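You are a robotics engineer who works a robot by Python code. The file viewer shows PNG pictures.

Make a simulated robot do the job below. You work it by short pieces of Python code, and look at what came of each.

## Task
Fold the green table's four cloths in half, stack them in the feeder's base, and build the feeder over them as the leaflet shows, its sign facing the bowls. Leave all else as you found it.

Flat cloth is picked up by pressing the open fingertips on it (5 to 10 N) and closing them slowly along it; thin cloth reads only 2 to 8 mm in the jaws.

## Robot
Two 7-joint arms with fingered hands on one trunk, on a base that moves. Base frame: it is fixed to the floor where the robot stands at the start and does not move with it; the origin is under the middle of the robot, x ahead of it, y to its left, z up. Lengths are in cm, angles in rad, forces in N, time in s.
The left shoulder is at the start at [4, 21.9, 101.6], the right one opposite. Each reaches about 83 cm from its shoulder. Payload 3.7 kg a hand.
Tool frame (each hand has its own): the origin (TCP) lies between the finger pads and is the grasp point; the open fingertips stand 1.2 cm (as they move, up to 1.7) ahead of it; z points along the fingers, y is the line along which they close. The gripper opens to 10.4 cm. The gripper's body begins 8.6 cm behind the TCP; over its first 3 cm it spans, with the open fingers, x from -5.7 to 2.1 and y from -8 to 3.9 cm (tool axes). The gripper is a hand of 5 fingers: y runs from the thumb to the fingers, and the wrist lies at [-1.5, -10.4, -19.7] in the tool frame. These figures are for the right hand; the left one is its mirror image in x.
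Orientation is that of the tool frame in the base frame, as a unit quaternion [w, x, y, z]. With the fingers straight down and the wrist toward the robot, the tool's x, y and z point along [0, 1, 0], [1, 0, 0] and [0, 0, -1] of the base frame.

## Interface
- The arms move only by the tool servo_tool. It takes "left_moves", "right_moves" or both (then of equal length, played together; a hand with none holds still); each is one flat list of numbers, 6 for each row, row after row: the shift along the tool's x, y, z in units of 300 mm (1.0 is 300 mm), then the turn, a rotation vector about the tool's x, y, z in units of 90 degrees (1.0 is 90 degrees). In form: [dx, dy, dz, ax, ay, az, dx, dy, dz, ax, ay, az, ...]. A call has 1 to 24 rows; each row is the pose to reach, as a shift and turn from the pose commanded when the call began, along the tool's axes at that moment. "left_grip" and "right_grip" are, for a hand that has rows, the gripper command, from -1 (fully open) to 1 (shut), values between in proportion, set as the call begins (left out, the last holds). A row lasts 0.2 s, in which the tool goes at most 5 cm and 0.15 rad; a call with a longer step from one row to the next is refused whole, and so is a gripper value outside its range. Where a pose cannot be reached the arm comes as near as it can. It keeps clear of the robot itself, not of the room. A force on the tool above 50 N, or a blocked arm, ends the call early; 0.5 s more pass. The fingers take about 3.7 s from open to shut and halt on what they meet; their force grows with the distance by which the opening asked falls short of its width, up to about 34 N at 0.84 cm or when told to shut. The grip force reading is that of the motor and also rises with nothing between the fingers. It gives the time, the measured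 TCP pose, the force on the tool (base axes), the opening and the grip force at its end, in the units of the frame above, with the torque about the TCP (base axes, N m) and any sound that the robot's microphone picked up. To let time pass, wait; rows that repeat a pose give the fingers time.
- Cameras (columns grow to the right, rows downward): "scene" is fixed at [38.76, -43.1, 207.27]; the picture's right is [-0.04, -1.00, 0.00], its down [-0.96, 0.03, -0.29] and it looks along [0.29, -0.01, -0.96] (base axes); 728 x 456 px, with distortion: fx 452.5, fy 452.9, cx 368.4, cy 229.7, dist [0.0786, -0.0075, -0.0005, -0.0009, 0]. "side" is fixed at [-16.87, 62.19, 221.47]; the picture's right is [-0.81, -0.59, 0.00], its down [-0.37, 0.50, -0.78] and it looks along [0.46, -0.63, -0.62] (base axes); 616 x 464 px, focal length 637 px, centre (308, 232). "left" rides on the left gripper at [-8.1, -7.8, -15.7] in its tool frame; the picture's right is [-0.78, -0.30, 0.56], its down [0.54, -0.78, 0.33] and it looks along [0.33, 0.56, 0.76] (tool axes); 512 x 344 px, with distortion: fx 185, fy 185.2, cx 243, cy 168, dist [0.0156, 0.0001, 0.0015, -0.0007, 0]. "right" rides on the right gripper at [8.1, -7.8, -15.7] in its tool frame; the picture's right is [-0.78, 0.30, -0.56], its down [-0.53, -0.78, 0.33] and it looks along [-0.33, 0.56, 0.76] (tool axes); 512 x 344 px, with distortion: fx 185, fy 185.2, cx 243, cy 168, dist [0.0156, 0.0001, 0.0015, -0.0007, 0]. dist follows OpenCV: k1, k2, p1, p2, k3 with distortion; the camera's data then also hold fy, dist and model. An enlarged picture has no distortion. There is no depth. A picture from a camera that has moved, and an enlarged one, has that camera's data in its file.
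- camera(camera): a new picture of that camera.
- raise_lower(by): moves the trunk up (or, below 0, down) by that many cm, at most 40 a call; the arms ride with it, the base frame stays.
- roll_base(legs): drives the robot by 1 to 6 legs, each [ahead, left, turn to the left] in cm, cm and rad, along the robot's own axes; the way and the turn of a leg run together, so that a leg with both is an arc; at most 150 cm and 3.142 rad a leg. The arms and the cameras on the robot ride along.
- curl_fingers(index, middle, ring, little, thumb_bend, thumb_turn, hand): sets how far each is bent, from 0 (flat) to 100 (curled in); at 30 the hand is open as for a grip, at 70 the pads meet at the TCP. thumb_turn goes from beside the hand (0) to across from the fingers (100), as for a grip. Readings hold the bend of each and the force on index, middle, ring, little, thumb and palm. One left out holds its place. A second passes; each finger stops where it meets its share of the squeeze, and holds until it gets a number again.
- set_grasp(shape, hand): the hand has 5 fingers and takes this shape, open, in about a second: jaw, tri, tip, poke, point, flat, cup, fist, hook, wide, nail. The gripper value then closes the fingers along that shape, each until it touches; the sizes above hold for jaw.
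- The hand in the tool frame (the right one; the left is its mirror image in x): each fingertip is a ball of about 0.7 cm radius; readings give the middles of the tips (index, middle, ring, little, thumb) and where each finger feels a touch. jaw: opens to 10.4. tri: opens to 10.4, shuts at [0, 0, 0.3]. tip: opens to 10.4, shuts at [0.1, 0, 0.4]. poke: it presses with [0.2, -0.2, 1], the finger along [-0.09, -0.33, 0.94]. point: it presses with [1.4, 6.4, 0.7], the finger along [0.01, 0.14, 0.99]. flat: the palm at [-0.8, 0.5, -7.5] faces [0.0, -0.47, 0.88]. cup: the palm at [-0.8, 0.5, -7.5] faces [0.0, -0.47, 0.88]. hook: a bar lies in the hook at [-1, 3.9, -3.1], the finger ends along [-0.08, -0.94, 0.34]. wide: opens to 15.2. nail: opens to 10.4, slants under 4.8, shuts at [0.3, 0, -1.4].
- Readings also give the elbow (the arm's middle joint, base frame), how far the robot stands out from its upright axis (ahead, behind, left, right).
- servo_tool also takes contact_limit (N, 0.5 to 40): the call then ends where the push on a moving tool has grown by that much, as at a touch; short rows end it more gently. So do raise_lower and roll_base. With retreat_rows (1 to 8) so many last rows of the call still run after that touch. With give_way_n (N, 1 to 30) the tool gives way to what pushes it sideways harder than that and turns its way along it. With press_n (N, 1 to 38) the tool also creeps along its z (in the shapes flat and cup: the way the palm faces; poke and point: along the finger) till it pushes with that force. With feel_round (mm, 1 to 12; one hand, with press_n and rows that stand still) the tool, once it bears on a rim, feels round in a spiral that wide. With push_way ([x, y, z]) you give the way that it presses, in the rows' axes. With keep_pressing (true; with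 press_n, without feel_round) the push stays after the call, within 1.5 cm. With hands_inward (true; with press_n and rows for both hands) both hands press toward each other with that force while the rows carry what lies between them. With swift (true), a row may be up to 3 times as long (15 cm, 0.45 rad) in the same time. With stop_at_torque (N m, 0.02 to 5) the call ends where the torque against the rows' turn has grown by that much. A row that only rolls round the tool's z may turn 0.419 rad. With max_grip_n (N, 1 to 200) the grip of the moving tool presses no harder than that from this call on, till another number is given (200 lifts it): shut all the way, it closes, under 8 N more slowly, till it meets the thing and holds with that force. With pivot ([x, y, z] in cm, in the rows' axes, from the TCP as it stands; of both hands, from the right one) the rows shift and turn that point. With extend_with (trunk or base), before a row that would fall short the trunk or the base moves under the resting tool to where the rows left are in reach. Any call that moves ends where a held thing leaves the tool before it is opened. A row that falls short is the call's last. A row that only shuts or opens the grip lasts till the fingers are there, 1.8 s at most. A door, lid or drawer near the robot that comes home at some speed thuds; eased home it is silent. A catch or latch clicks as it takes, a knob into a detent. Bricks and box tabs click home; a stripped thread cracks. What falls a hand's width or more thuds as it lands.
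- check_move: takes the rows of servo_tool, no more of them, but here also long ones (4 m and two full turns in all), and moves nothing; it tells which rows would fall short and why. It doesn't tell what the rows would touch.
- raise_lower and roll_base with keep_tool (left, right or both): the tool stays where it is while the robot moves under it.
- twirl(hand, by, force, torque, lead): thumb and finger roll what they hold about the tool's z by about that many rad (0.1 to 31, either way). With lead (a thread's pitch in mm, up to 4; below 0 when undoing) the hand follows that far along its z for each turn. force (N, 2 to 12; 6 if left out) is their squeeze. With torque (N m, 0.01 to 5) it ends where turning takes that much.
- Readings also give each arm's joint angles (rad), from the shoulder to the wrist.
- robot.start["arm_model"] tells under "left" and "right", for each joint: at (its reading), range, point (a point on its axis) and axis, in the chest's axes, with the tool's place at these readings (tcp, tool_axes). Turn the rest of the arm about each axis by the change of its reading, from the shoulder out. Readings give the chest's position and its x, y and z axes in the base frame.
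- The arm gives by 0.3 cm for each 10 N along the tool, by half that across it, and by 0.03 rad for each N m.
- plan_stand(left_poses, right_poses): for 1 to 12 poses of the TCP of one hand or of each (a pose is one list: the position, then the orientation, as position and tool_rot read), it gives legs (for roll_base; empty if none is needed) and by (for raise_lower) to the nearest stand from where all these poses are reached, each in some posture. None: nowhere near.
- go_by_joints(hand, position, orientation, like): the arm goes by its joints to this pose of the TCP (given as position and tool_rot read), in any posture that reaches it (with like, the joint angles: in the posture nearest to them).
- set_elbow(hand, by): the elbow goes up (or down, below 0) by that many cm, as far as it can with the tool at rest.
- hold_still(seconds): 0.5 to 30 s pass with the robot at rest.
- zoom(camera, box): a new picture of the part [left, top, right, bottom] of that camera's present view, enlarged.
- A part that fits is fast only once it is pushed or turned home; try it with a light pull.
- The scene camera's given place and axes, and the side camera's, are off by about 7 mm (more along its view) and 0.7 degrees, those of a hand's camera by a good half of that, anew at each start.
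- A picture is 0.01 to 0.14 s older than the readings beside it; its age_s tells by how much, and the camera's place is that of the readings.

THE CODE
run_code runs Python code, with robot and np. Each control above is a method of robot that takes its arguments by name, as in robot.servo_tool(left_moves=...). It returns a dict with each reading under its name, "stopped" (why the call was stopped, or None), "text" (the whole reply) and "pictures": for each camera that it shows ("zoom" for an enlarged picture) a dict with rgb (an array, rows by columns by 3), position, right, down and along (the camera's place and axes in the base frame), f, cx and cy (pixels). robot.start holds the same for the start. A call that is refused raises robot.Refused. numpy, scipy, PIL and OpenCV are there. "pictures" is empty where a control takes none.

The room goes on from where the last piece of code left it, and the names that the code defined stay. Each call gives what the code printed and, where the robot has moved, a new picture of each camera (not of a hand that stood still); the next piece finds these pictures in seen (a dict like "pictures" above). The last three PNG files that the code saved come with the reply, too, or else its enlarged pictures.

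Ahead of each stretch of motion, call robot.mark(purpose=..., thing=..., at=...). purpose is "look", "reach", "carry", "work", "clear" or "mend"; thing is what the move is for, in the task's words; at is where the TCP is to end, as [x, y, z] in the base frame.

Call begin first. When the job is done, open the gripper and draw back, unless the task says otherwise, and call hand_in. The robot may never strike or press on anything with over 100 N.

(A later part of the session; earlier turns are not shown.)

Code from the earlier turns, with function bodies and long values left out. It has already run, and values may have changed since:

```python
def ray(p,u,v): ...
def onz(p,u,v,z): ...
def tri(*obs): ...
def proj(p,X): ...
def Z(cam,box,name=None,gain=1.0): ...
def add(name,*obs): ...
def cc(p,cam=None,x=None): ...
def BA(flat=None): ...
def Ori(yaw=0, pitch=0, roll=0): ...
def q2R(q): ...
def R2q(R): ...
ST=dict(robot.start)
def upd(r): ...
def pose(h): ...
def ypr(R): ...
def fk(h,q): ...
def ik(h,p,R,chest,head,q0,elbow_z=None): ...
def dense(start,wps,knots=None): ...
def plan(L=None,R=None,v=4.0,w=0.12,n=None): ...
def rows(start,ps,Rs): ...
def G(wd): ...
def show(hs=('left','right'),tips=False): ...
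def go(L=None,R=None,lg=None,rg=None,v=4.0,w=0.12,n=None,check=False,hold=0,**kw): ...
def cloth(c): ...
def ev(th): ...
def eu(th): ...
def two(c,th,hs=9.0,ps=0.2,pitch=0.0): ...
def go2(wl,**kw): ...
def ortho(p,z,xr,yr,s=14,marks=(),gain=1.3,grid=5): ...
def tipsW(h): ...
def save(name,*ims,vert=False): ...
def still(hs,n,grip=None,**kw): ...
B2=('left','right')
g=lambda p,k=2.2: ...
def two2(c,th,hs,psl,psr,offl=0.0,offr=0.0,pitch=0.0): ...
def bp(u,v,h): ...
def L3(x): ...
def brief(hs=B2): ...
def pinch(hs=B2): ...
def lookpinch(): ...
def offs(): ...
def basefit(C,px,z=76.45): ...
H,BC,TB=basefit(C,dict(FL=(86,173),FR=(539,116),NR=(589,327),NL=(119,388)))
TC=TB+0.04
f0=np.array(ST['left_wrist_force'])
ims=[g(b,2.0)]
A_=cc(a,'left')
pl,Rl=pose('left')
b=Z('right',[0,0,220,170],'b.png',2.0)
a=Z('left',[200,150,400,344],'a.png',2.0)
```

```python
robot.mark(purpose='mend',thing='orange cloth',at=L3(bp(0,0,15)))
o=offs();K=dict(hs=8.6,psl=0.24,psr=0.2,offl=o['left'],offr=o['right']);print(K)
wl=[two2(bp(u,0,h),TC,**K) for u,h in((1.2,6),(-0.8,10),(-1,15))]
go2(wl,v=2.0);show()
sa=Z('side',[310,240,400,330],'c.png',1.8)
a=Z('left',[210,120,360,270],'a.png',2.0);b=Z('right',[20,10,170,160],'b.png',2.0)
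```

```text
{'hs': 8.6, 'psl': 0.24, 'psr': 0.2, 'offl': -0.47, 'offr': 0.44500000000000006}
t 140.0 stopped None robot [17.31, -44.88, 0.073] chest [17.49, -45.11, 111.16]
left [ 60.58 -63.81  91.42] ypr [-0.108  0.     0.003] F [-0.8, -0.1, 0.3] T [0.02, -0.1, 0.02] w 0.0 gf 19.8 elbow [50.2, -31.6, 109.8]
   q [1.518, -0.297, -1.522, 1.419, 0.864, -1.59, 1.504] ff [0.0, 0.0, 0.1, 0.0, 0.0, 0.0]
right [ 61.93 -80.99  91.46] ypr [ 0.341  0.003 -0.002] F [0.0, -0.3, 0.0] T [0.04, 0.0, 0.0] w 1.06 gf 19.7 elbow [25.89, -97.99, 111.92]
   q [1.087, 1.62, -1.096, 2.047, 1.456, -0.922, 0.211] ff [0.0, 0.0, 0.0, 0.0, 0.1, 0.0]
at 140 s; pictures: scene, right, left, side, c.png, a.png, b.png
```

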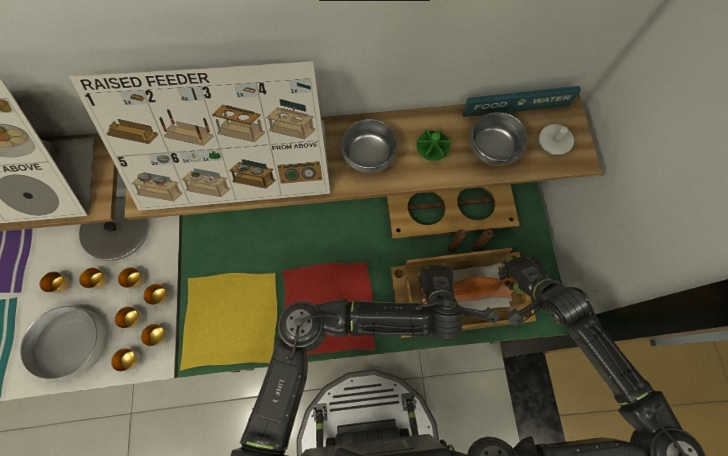

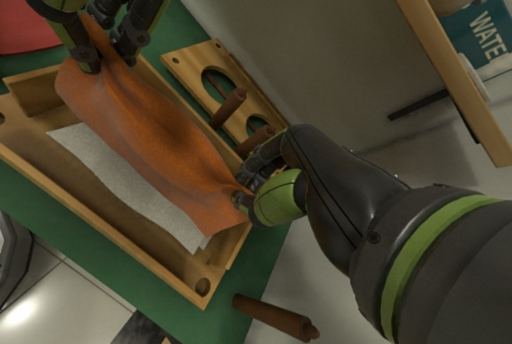

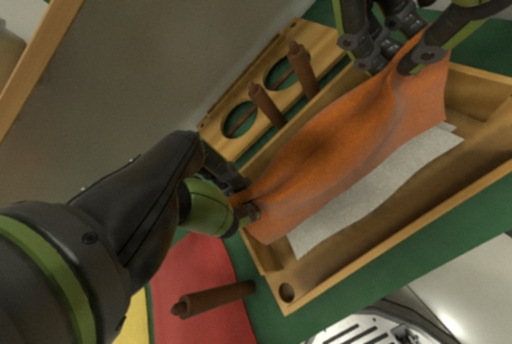

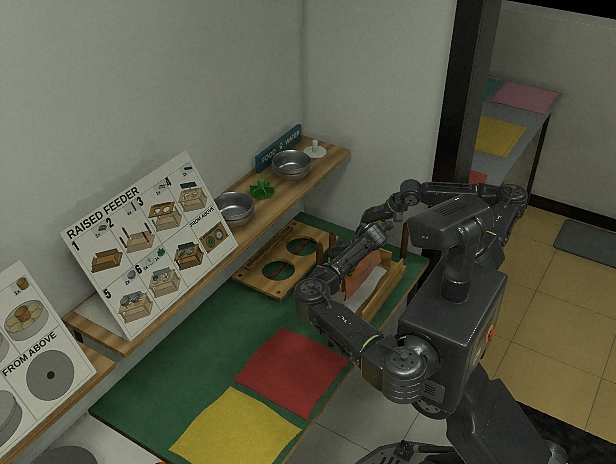

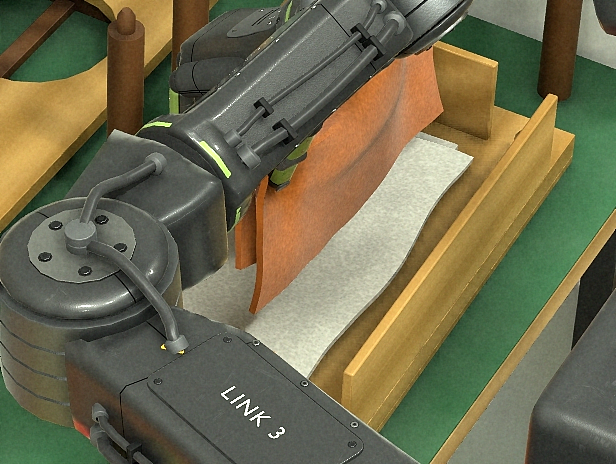

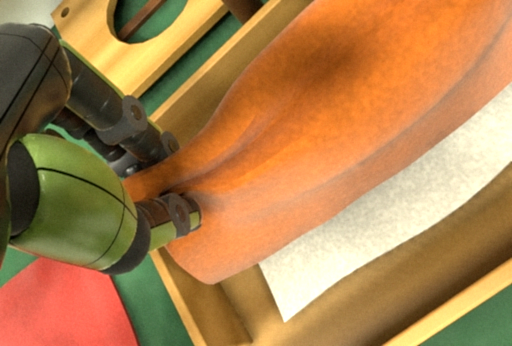

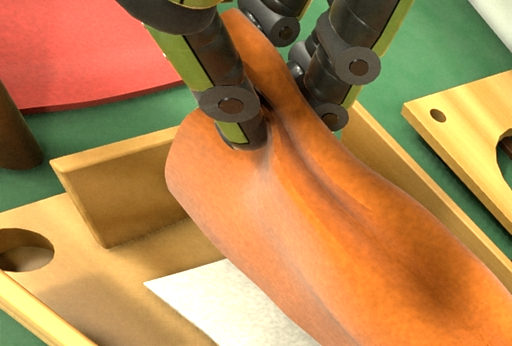

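```python
SA=cc(sa,'side');Ls=cc(seen['left'],'left');Rs=cc(seen['right'],'right')
def ony(p,u,v,y):
    o,d=ray(p,u,v);return o+d*(y-o[1])/d[1]
def rel(X): d=np.array(X)-BC;return np.array([d@eu(TB),d@ev(TB),d[2]])
X,e=tri((SA,252,313),(Ls,267,245));print('near-left corner',X,e,rel(X))
print('far-left corner',rel(ony(SA,238,267,X[1]+0.3)))
X,e=tri((SA,444,112),(Ls,445,121),(Rs,207,237));print('near-right',X,e,rel(X))
print('white NL',rel(tri((Ls,296,260),(Rs,46,133))[0]),'NR',rel(tri((Ls,465,139),(Rs,194,254),(SA,474,157))[0]))
for h in B2: print(h,rel(tipsW(h)[[0,1,4]].mean(0)))
c=Z('scene',[380,230,560,345],'c.png',1.5)
```

```text
near-left corner [ 58.487 -59.522  82.684] [0.18, 0.18] [-2.524 12.979  6.234]
far-left corner [-1.381 13.174  9.761]
near-right [ 59.661 -83.962  81.282] [0.16, 0.38, 0.26] [ -3.625 -11.465   4.832]
white NL [-5.559 12.261  1.197] NR [ -5.552 -12.64    0.891]
left [-0.969  8.591 14.513]
right [-0.351 -8.568 14.711]
at 141 s; pictures: c.png
```

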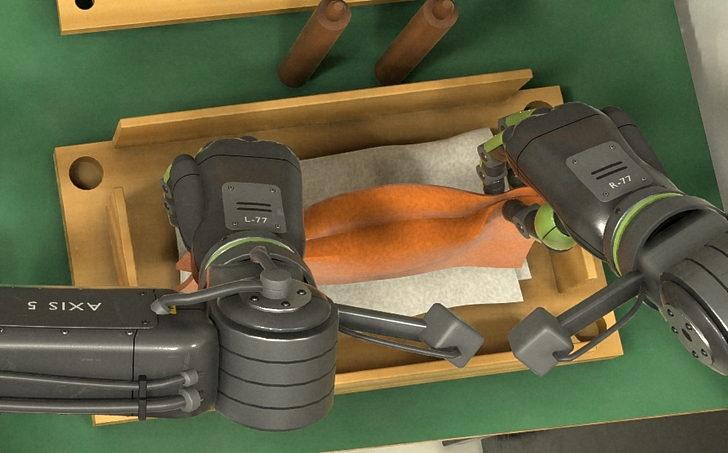

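```python
def pair(l,r,pitch=0.0,psl=0.24,psr=0.2,th=None):
    th=TB if th is None else th
    o=offs();Rl=Ori(th-psl,pitch);Rr=Ori(th+psr,pitch)
    return (bp(*l)-Rl.apply([0,o['left'],0.3]),Rl),(bp(*r)-Rr.apply([0,o['right'],0.3]),Rr)
wl=[pair((4.5,8.3,13),(4.7,-8.8,13.6),-0.14),pair((6.6,8.2,10.3),(6.9,-8.8,12),-0.2),pair((6.2,7.9,6.5),(6.2,-8.7,10.3),-0.2)]
r=go2(wl,check=True)
if 'every row' in r['text']:
    go2(wl,v=1.4);show()
sa=Z('side',[300,240,390,330],'c.png',1.8)
c=Z('scene',[380,230,560,345],'b.png',1.5)
```

```text
6 rows; every row is in reach
left fingertips at the last pose, as now bent (base frame): [[68.3, -64.7, 82.9], [68.8, -62.9, 83.0], [68.5, -61.1, 83.2], [68.5, -59.7, 84.6], [66.6, -63.9, 82.6]]
right fingertips at the last pose, as now bent (base frame): [[69.9, -79.4, 86.9], [70.3, -81.1, 86.8], [70.1, -82.9, 87.1], [70.5, -84.4, 88.3], [68.1, -80.3, 86.9]]
t 144.3 stopped None robot [17.31, -44.88, 0.073] chest [17.47, -45.11, 111.15]
left [ 68.03 -63.85  83.4 ] ypr [-0.148 -0.197 -0.001] F [-1.0, -0.1, 1.3] T [0.01, -0.04, 0.03] w 0.0 gf 13.9 elbow [49.2, -31.21, 103.1]
   q [1.3, -0.279, -1.623, 1.248, 0.478, -1.342, 1.449] ff [0.1, 0.8, 0.0, 0.1, 0.1, 0.0]
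right [ 68.71 -80.47  86.98] ypr [ 0.286 -0.203  0.002] F [0.0, 0.0, 0.2] T [0.0, 0.07, -0.01] w 1.04 gf 20.5 elbow [28.98, -97.51, 109.61]
   q [0.97, 1.501, -1.166, 1.918, 1.182, -0.579, 0.374] ff [0.0, 0.1, 0.0, 0.1, 0.1, 0.0]
at 145 s; pictures: scene, right, left, side, c.png, b.png
```

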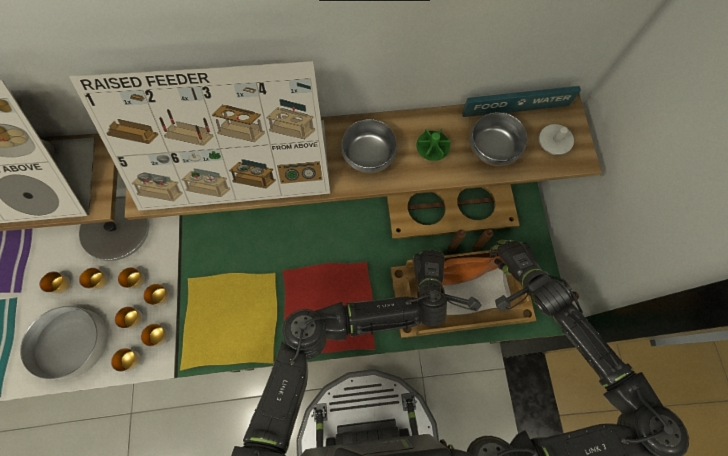

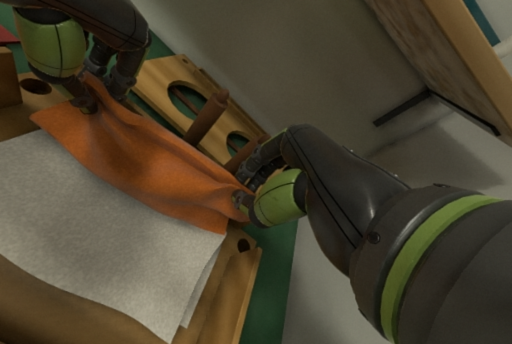

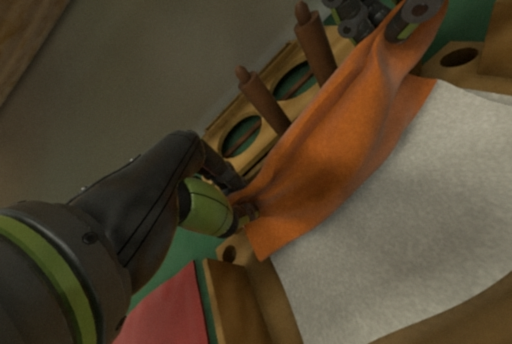

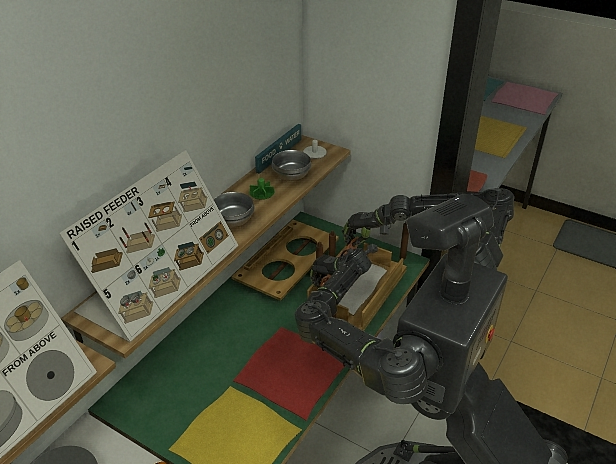

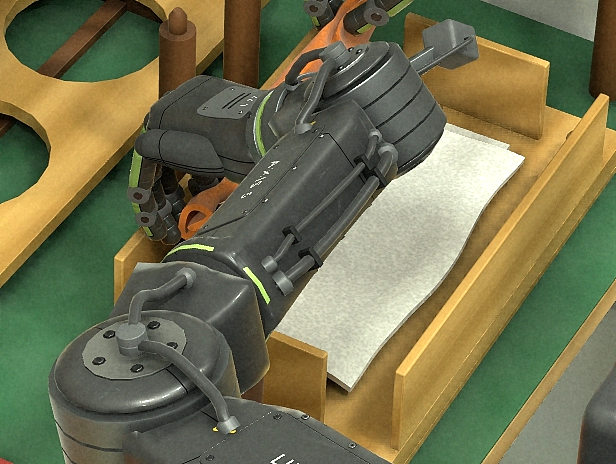

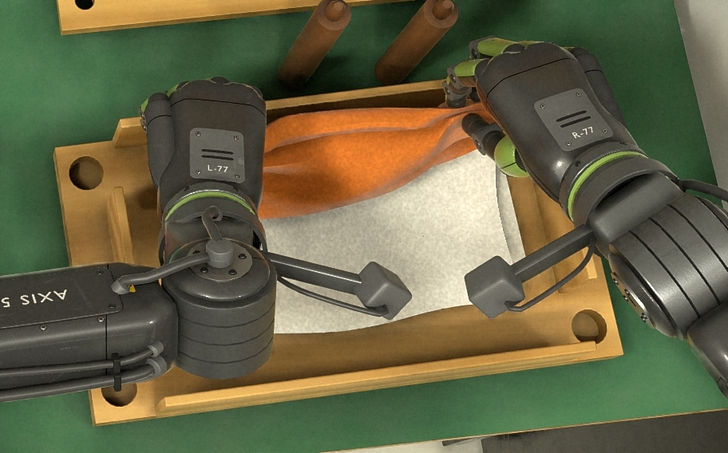

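```python
Ls=cc(seen['left'],'left');Rs=cc(seen['right'],'right')
X,e=tri((Ls,260,262),(Rs,31,118));print(rel(X),e)
X,e=tri((Ls,437,80),(Rs,225,236));print(rel(X),e)
a=Z('left',[210,170,340,300],'a.png',2.2);b=Z('right',[10,60,170,200],'b.png',2.2)
```

```text
[ 2.8   11.296  3.254] [0.11, 0.11]
[  4.704 -11.426   4.349] [0.08, 0.08]
at 145 s; pictures: a.png, b.png
```

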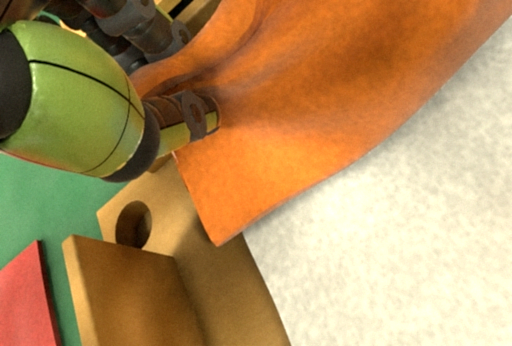

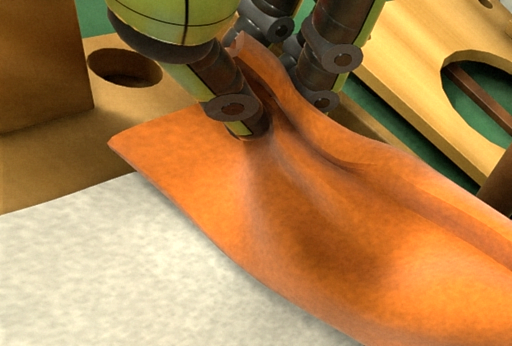

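```python
wl=[pair((4.2,7.9,6.2),(3.4,-8.7,9.8),-0.2),pair((2.2,7.9,5.0),(0.3,-8.7,7.9),-0.2),pair((0.8,7.9,3.6),(-2.0,-8.7,5.2),-0.2),pair((0.3,7.9,3.1),(-2.8,-8.7,3.9),-0.2)]
r=go2(wl,check=True)
if 'every row' in r['text']:
    go2(wl,v=1.3);show()
sa=Z('side',[300,240,390,330],'c.png',1.8)
c=Z('scene',[380,230,560,345],'b.png',1.5)
```

```text
4 rows; every row is in reach
left fingertips at the last pose, as now bent (base frame): [[62.5, -65.2, 79.4], [62.8, -63.3, 79.5], [62.5, -61.6, 79.8], [62.6, -60.2, 81.2], [60.7, -64.4, 79.2]]
right fingertips at the last pose, as now bent (base frame): [[60.9, -80.2, 80.4], [61.3, -81.9, 80.4], [61.2, -83.7, 80.7], [61.6, -85.2, 81.9], [59.2, -81.1, 80.4]]
t 147.4 stopped None robot [17.31, -44.88, 0.073] chest [17.44, -45.11, 111.24]
left [ 62.09 -64.47  80.  ] ypr [-0.146 -0.199 -0.002] F [0.3, -0.7, 2.8] T [-0.01, -0.03, 0.01] w 0.0 gf 20.1 elbow [47.29, -31.31, 98.11]
   q [1.119, -0.278, -1.613, 1.388, 0.286, -1.484, 1.492] ff [0.1, 0.0, 0.0, 0.0, 0.0, 0.0]
right [ 59.78 -81.26  80.59] ypr [ 0.295 -0.204  0.004] F [0.0, -0.1, 0.3] T [0.01, 0.05, -0.02] w 1.04 gf 20.0 elbow [23.9, -98.1, 112.69]
   q [0.885, 1.695, -1.44, 2.103, 0.635, -0.291, 0.853] ff [0.1, 0.0, 0.0, 0.1, 0.1, 0.0]
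at 148 s; pictures: scene, right, left, side, c.png, b.png
```

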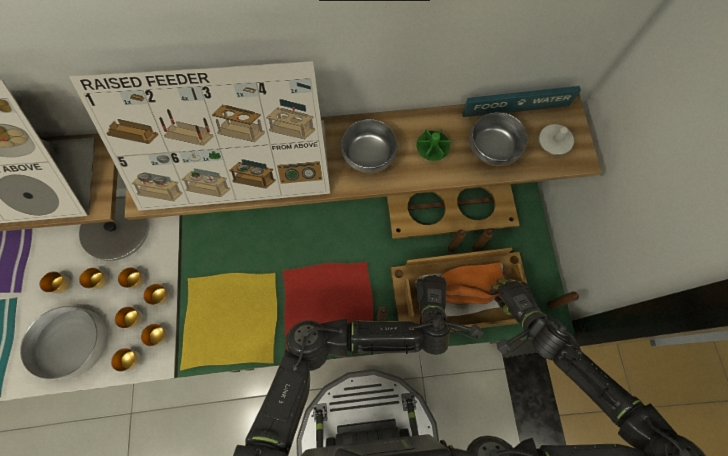

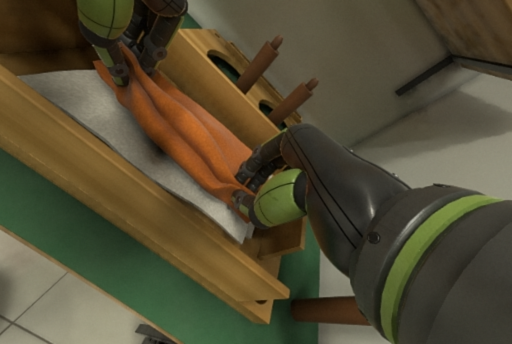

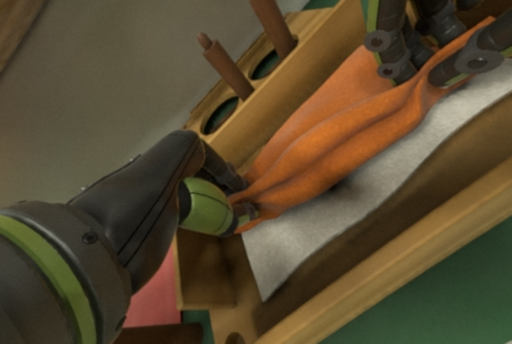

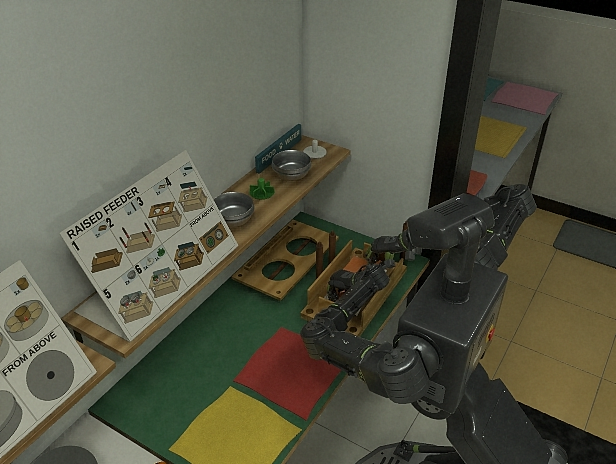

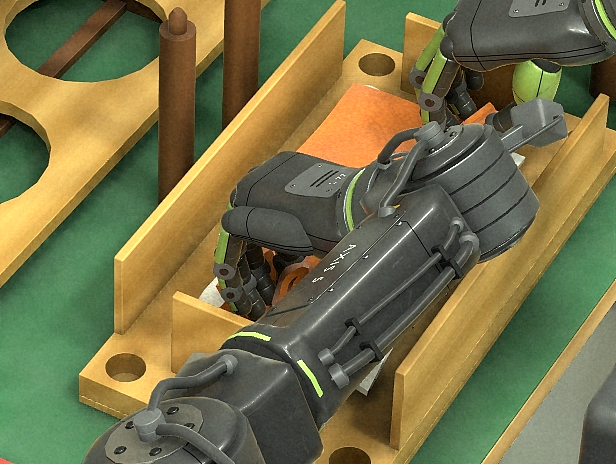

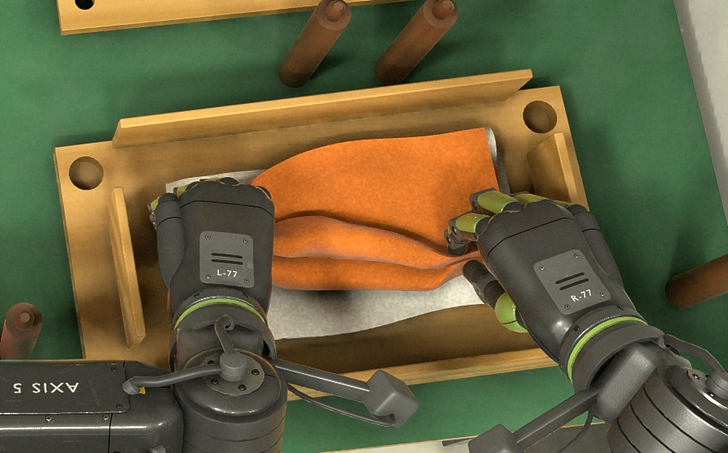

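```python
robot.mark(purpose='clear',thing='orange cloth',at=L3(bp(-4,0,14)))
pl,Rl=pose('left');pr,Rr=pose('right');u=eu(TB)
go(L=[(pl+[0,0,0.6],Rl)],R=[(pr+[0,0,0.2],Rr)],lg=G(3.6),rg=G(3.2),n=4)
go(L=[(pl-2.5*u+[0,0,0.9],Rl),(pl-5*u+[0,0,1.8],Rl),(pl-5.5*u+[0,0,7],Ori(TB-0.22,-0.1)),(bp(-2,9,17),Ori(TB-0.22))],
   R=[(pr-1.0*u+[0,0,0.7],Rr),(pr-2.6*u+[0,0,2.0],Rr),(pr-2.8*u+[0,0,7],Ori(TB+0.22,-0.1)),(bp(-2,-8.8,17),Ori(TB+0.22))],v=1.6);show()
sa=Z('side',[300,240,390,330],'c.png',1.8)
c=Z('scene',[380,230,560,345],'b.png',1.5)
save('a.png',*([ortho(cc(robot.camera(camera=h)['pictures'][h],h),77.9,(48,76),(-93,-51),s=13,gain=1.8) for h in('left','right')]))
```

```text
t 153.0 stopped None robot [17.31, -44.88, 0.073] chest [17.45, -45.11, 111.53]
left [ 59.32 -63.48  93.4 ] ypr [-0.127 -0.004  0.002] F [-1.2, 0.3, 0.3] T [-0.03, -0.13, 0.01] w 3.57 gf 0.1 elbow [50.31, -31.09, 111.81]
   q [1.574, -0.279, -1.518, 1.48, 0.918, -1.604, 1.532] ff [0.0, 0.1, 0.0, 0.0, 0.0, 0.0]
right [ 61.12 -81.18  93.4 ] ypr [ 0.311 -0.     0.003] F [-0.2, 0.0, 0.0] T [0.0, -0.02, -0.02] w 3.1 gf 0.1 elbow [24.9, -98.0, 113.91]
   q [0.787, 1.676, -0.778, 2.079, 1.492, -0.915, 0.246] ff [0.0, 0.0, 0.0, 0.0, 0.0, 0.0]
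at 153 s; pictures: scene, right, left, side, c.png, b.png, a.png
```

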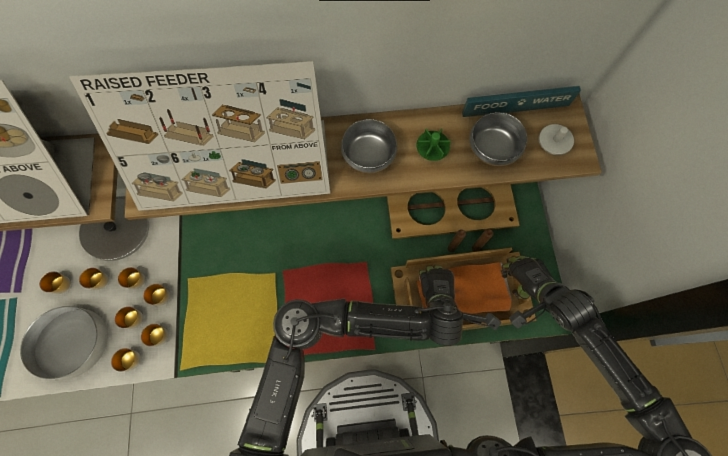

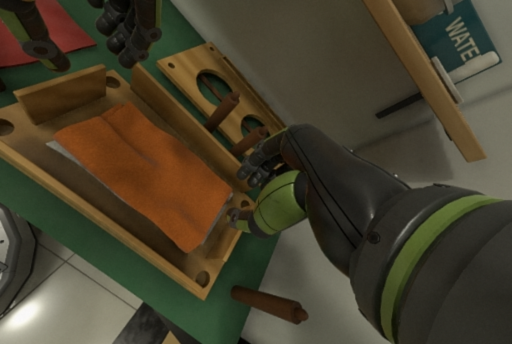

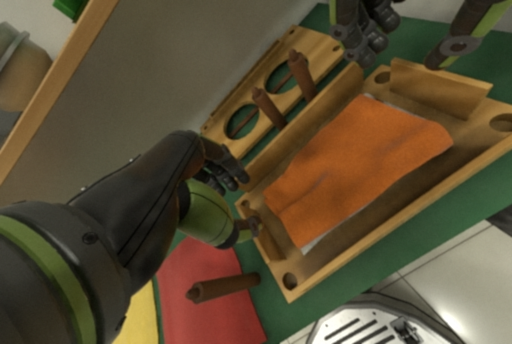

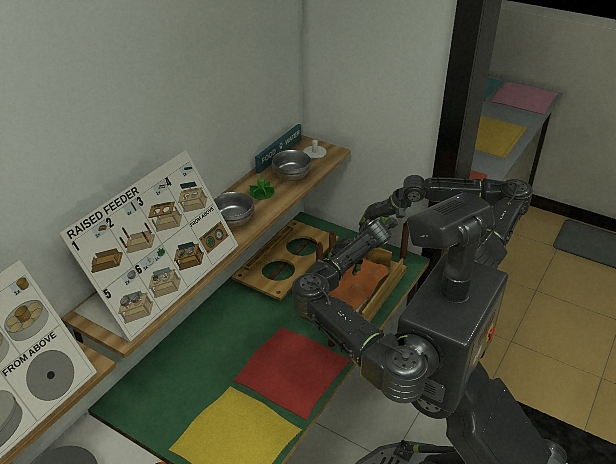

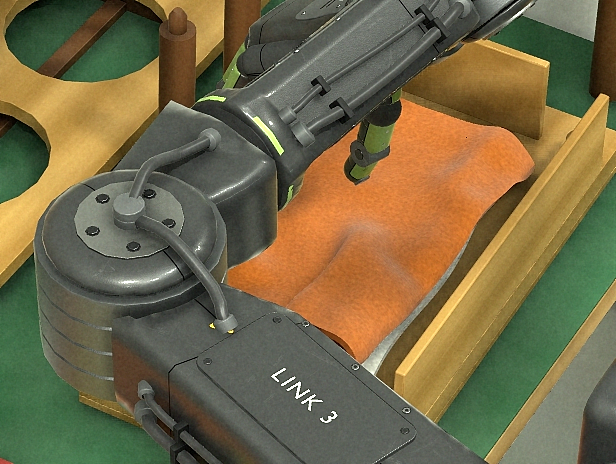

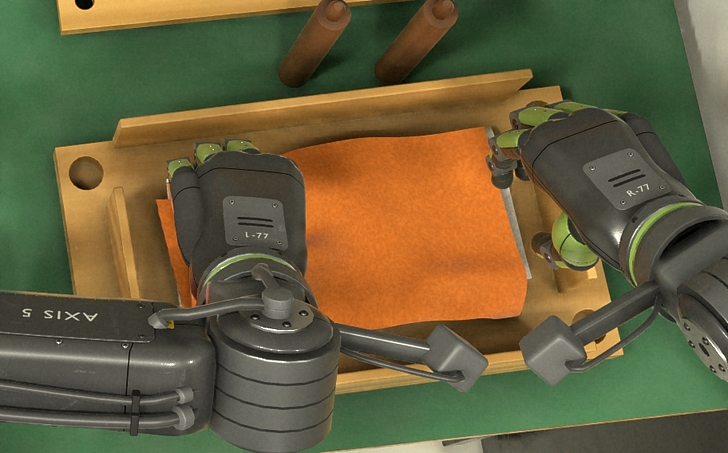

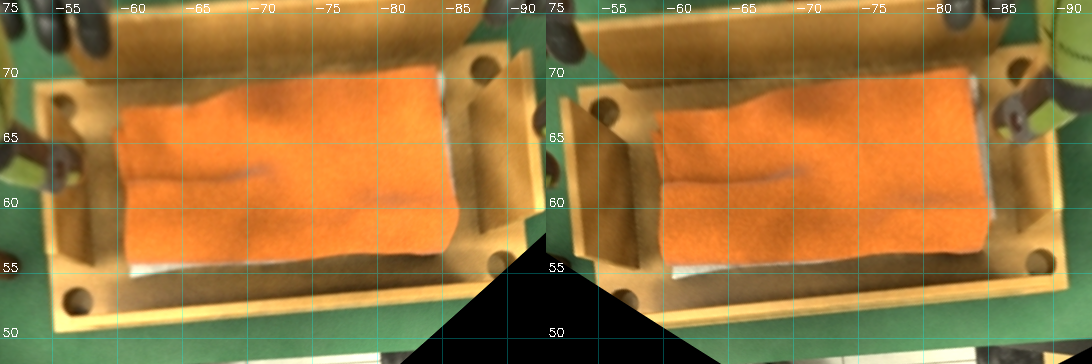

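```python
lo=Z('left',[250,70,470,270]);ro=Z('right',[40,80,260,270]);save('a.png',g(lo,2.0),g(ro,2.0))
cen,th=cloth('y')
robot.mark(purpose='reach',thing='yellow cloth',at=L3(cen+[0,0,1]))
wl=[two([61,-62,97],TB,8.9,0.22),two([62,-46,97.5],TB,8.9,0.22),two([60,-26,90],0.05,8.9,0.22)]
go2(wl,lg=G(5.4),rg=G(5.4),v=4.5)
r=upd(robot.roll_base(legs=[[-1.0,17,0]]));show()
sa=Z('side',[310,240,410,335],'c.png',1.8)
c=Z('scene',[400,245,540,335],'b.png',1.5)
```

```text
t 159.0 stopped None robot [15.16, -27.52, 0.067] chest [15.18, -27.18, 111.09]
left [57.23  0.32 89.94] ypr [-0.169 -0.    -0.006] F [-1.2, 0.1, 0.6] T [0.02, -0.12, 0.04] w 5.25 gf 0.1 elbow [27.1, 24.9, 109.7]
   q [1.431, 1.248, -1.461, 2.217, 1.059, -1.11, 0.834] ff [0.0, 0.0, 0.0, 0.0, 0.0, 0.1]
right [ 57.98 -17.48  89.82] ypr [ 0.274  0.001 -0.008] F [-0.2, 0.1, 0.4] T [-0.01, 0.0, -0.02] w 5.33 gf 0.0 elbow [51.19, -50.2, 102.6]
   q [1.283, 0.168, -1.339, 1.901, 0.702, -1.724, 1.332] ff [0.0, 0.0, 0.0, 0.1, 0.0, 0.0]
at 159 s; pictures: scene, right, left, side, a.png, c.png, b.png
```

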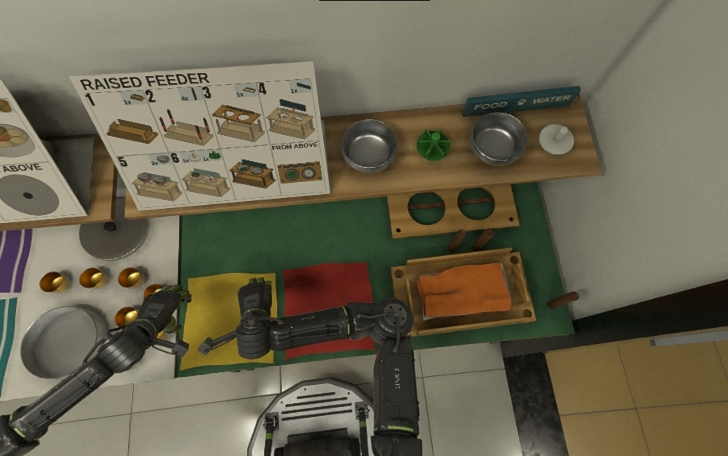

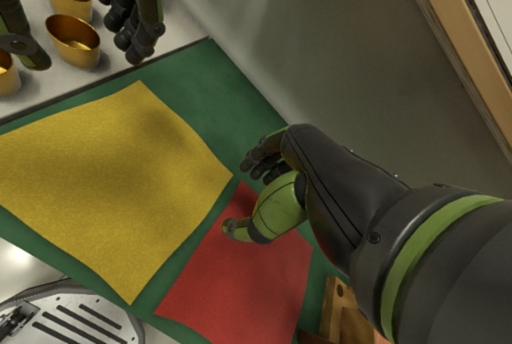

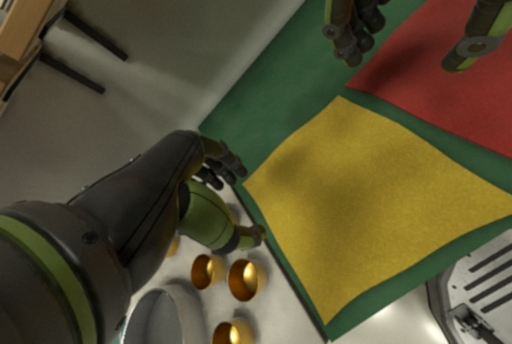

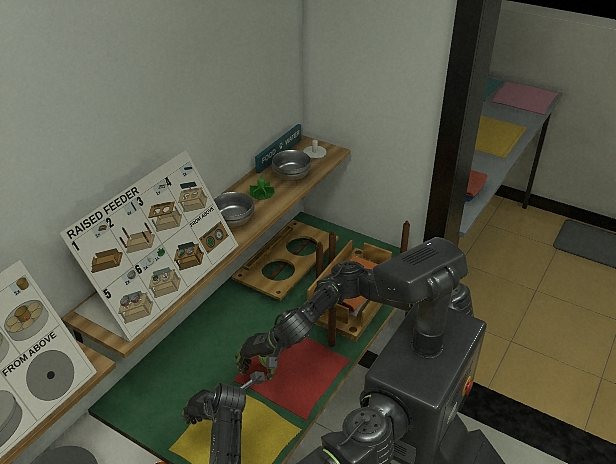

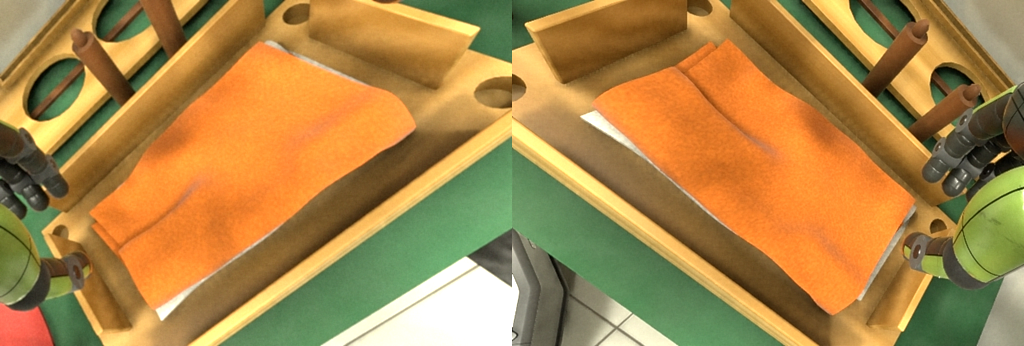

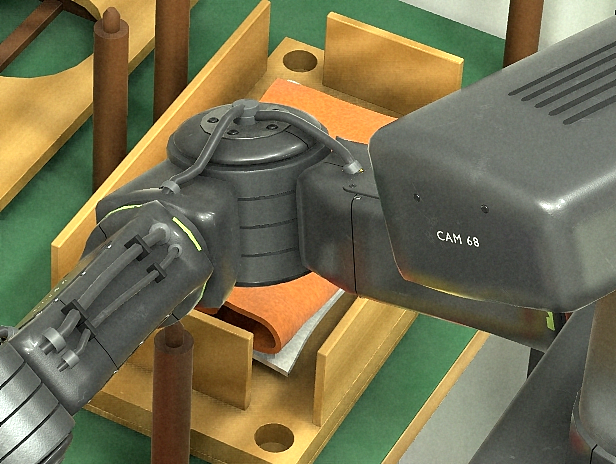

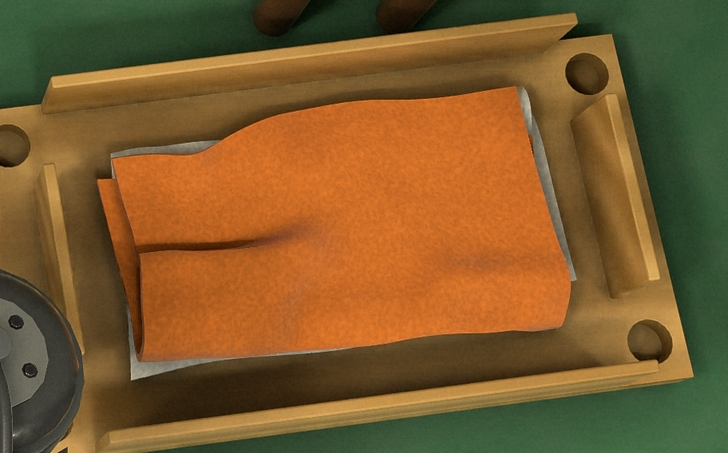

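```python
LO=cc(lo,'left');RO=cc(ro,'right');C=cc(c,'scene')
for n,ob in (('top FR',((LO,262,41),(RO,401,197),(C,515,88))),('fold R',((LO,415,125),(RO,321,314),(C,561,327))),('top FL',((LO,91,212),(RO,214,40),(C,112,158))),('bot FL',((LO,91,227),(RO,198,43),(C,98,180))),('fold L',((LO,155,309),(RO,81,106),(C,142,360))),('white NL',((LO,163,320),(RO,68,117),(C,132,380))),('white bot NR',((RO,349,299),(C,576,280)))):
    X,e=tri(*ob);print(n,rel(X),e)
c2=Z('scene',[480,255,530,320],'a.png',1.6)
```

```text
top FR [  6.33  -11.506   3.528] [0.63, 0.47, 0.34]
fold R [ -6.995 -10.755   4.622] [0.12, 0.06, 0.17]
top FL [ 5.693 11.424  2.399] [0.37, 0.35, 0.12]
bot FL [ 4.729 12.365  1.672] [0.13, 0.18, 0.08]
fold L [-5.616 11.661  2.5  ] [0.19, 0.16, 0.14]
white NL [-6.42  12.133  0.895] [0.24, 0.18, 0.13]
white bot NR [ -4.025 -13.229   1.038] [0.02, 0.02]
at 159 s; pictures: a.png
```

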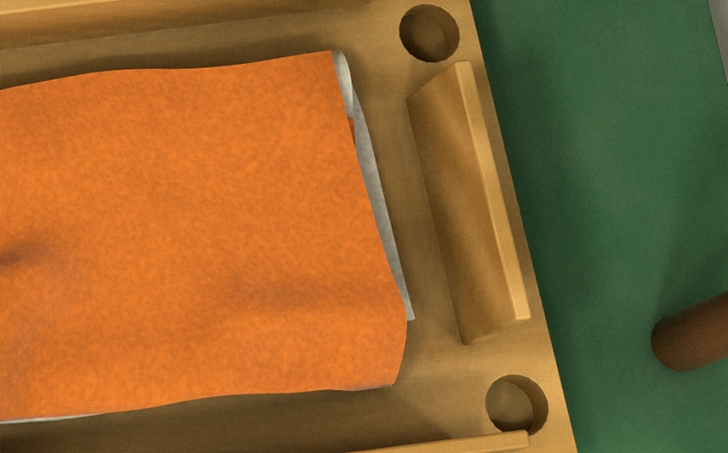

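```python
cen,th=cloth('y')
def pinchview(name,xr,yr,z=74.35):
    pics={h:robot.camera(camera=h)['pictures'][h] for h in B2}
    mk=list(tipsW('left'))+list(tipsW('right'))
    save(name,*[ortho(cc(pics[h],h),z,xr,yr,marks=mk,gain=1.5) for h in B2])
wl=[two(cen+[0.4,0,3.0],th,8.9,0.22,-0.02)]
r=go2(wl,check=True)
if 'every row' in r['text']:
    go2(wl,v=3.5);show(tips=True);pinchview('a.png',(40,76),(-25,11))
```

```text
6 rows; every row is in reach
left fingertips at the last pose, as now bent (base frame): [[60.8, 1.2, 76.9], [61.3, 2.8, 76.9], [61.6, 4.4, 77.3], [62.1, 5.9, 78.6], [54.3, 3.1, 76.9]]
right fingertips at the last pose, as now bent (base frame): [[61.3, -14.0, 76.9], [61.7, -15.7, 76.9], [62.2, -17.3, 77.3], [62.7, -18.7, 78.5], [54.7, -16.3, 76.9]]
t 160.8 stopped None robot [15.15, -27.51, 0.065] chest [15.16, -27.29, 111.1]
left [57.69  2.37 77.28] ypr [-0.197 -0.018  0.003] F [-0.7, 0.3, 0.2] T [-0.04, -0.08, 0.01] w 5.25 gf 0.3 elbow [26.58, 24.61, 105.9]
   q [1.134, 1.23, -1.569, 2.065, 0.707, -0.789, 0.895] ff [0.0, 0.0, 0.0, 0.0, 0.0, 0.0]
   tips [[-0.66, 3.36, 0.42], [1.09, 3.4, 0.4], [2.65, 3.39, 0.02], [4.27, 3.73, -1.29], [0.04, -3.49, 0.28]]
right [ 58.11 -15.48  77.27] ypr [ 0.241 -0.017 -0.002] F [0.0, 0.0, 0.2] T [0.0, 0.0, -0.02] w 5.33 gf 0.1 elbow [48.7, -49.01, 96.29]
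   q [1.082, 0.126, -1.532, 1.737, 0.433, -1.518, 1.419] ff [0.0, 0.0, 0.0, 0.1, 0.1, 0.1]
   tips [[0.7, 3.35, 0.38], [-1.06, 3.31, 0.4], [-2.8, 3.48, -0.07], [-4.25, 3.72, -1.16], [-0.03, -3.47, 0.29]]
at 161 s; pictures: scene, right, left, side, a.png
```

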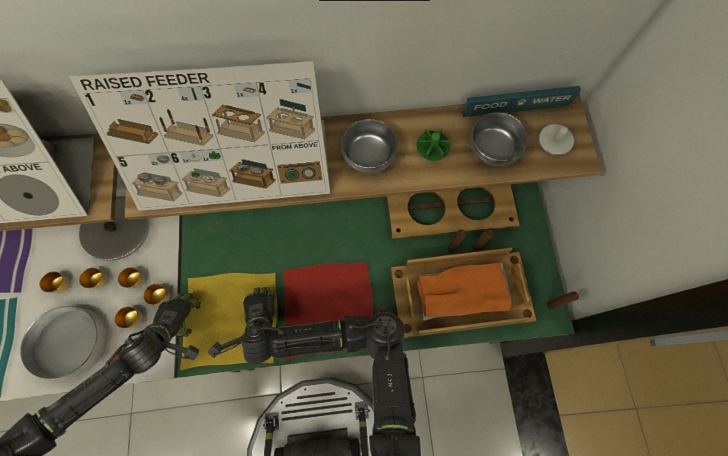

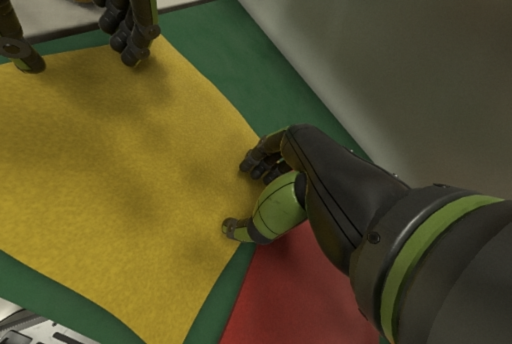

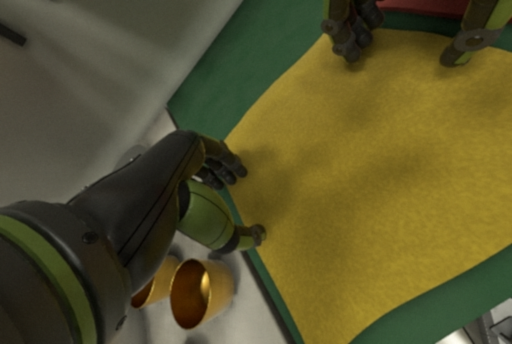

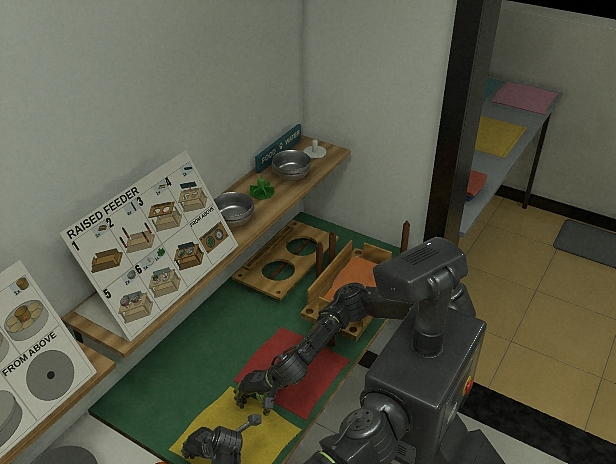

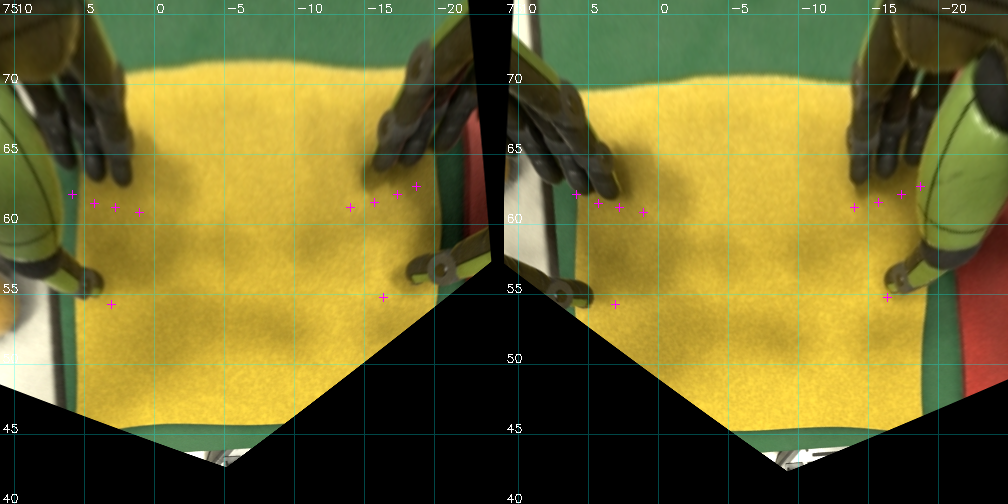

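```python
def pinch(hs=B2):
    still(hs,5,press_n=8,max_grip_n=20);brief(hs)
    still(hs,3,grip=G(3.4),press_n=8);brief(hs)
    still(hs,4,grip=1,press_n=6);brief(hs)
robot.mark(purpose='work',thing='yellow cloth',at=[57.5,-6.5,75.3])
go(L=[([57.55,2.3,76.0],Ori(th-0.22,-0.02))],R=[([57.5,-15.3,75.7],Ori(th+0.22,-0.02))],v=1.0)
pinch();show(tips=True);pinchview('b.png',(40,76),(-25,11));lookpinch()
```

```text
163.2 None | left z 75.49 Fz 9.7 w 5.39 gf 0.0 y [3.36, 3.4, 3.39, 3.73, -3.49] | right z 75.33 Fz 7.3 w 5.46 gf 0.0 y [3.35, 3.36, 3.48, 3.72, -3.53]
165.6 None | left z 75.42 Fz 8.5 w 2.13 gf 0.8 y [1.5, 1.8, 1.18, 1.35, -1.27] | right z 75.19 Fz 9.3 w 1.79 gf 0.7 y [0.97, 1.6, 0.79, 1.08, -1.26]
167.1 None | left z 75.44 Fz 7.6 w 1.25 gf 20.5 y [1.26, 1.22, 0.73, 1.0, -0.4] | right z 75.27 Fz 7.9 w 0.26 gf 19.9 y [0.54, 0.54, 0.3, 0.46, -0.97]
t 167.1 stopped None robot [15.15, -27.52, 0.065] chest [15.03, -27.35, 111.1]
left [57.67  2.18 75.44] ypr [-0.2   -0.028  0.006] F [0.6, -0.2, 7.6] T [-0.02, -0.16, 0.02] w 1.25 gf 20.5 elbow [26.89, 24.39, 105.01]
   q [1.082, 1.208, -1.571, 2.032, 0.637, -0.754, 0.932] ff [0.0, 0.0, 0.0, 0.0, 0.1, 0.0]
   tips [[-0.62, 1.26, 0.28], [1.11, 1.22, 0.32], [2.73, 0.73, -0.04], [4.14, 1.0, -1.18], [-0.06, -0.4, 0.06]]
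right [ 57.58 -15.23  75.27] ypr [ 0.249 -0.032  0.005] F [0.0, -0.8, 7.9] T [0.01, 0.0, -0.04] w 0.26 gf 19.9 elbow [48.01, -48.89, 95.07]
   q [1.04, 0.122, -1.56, 1.714, 0.374, -1.48, 1.435] ff [0.0, 0.0, 0.1, 0.1, 0.0, 0.1]
   tips [[0.68, 0.54, 0.36], [-1.08, 0.54, 0.34], [-2.8, 0.3, -0.02], [-4.29, 0.46, -1.1], [0.23, -0.97, 0.21]]
at 167 s; pictures: scene, right, left, side, b.png, a.png
```

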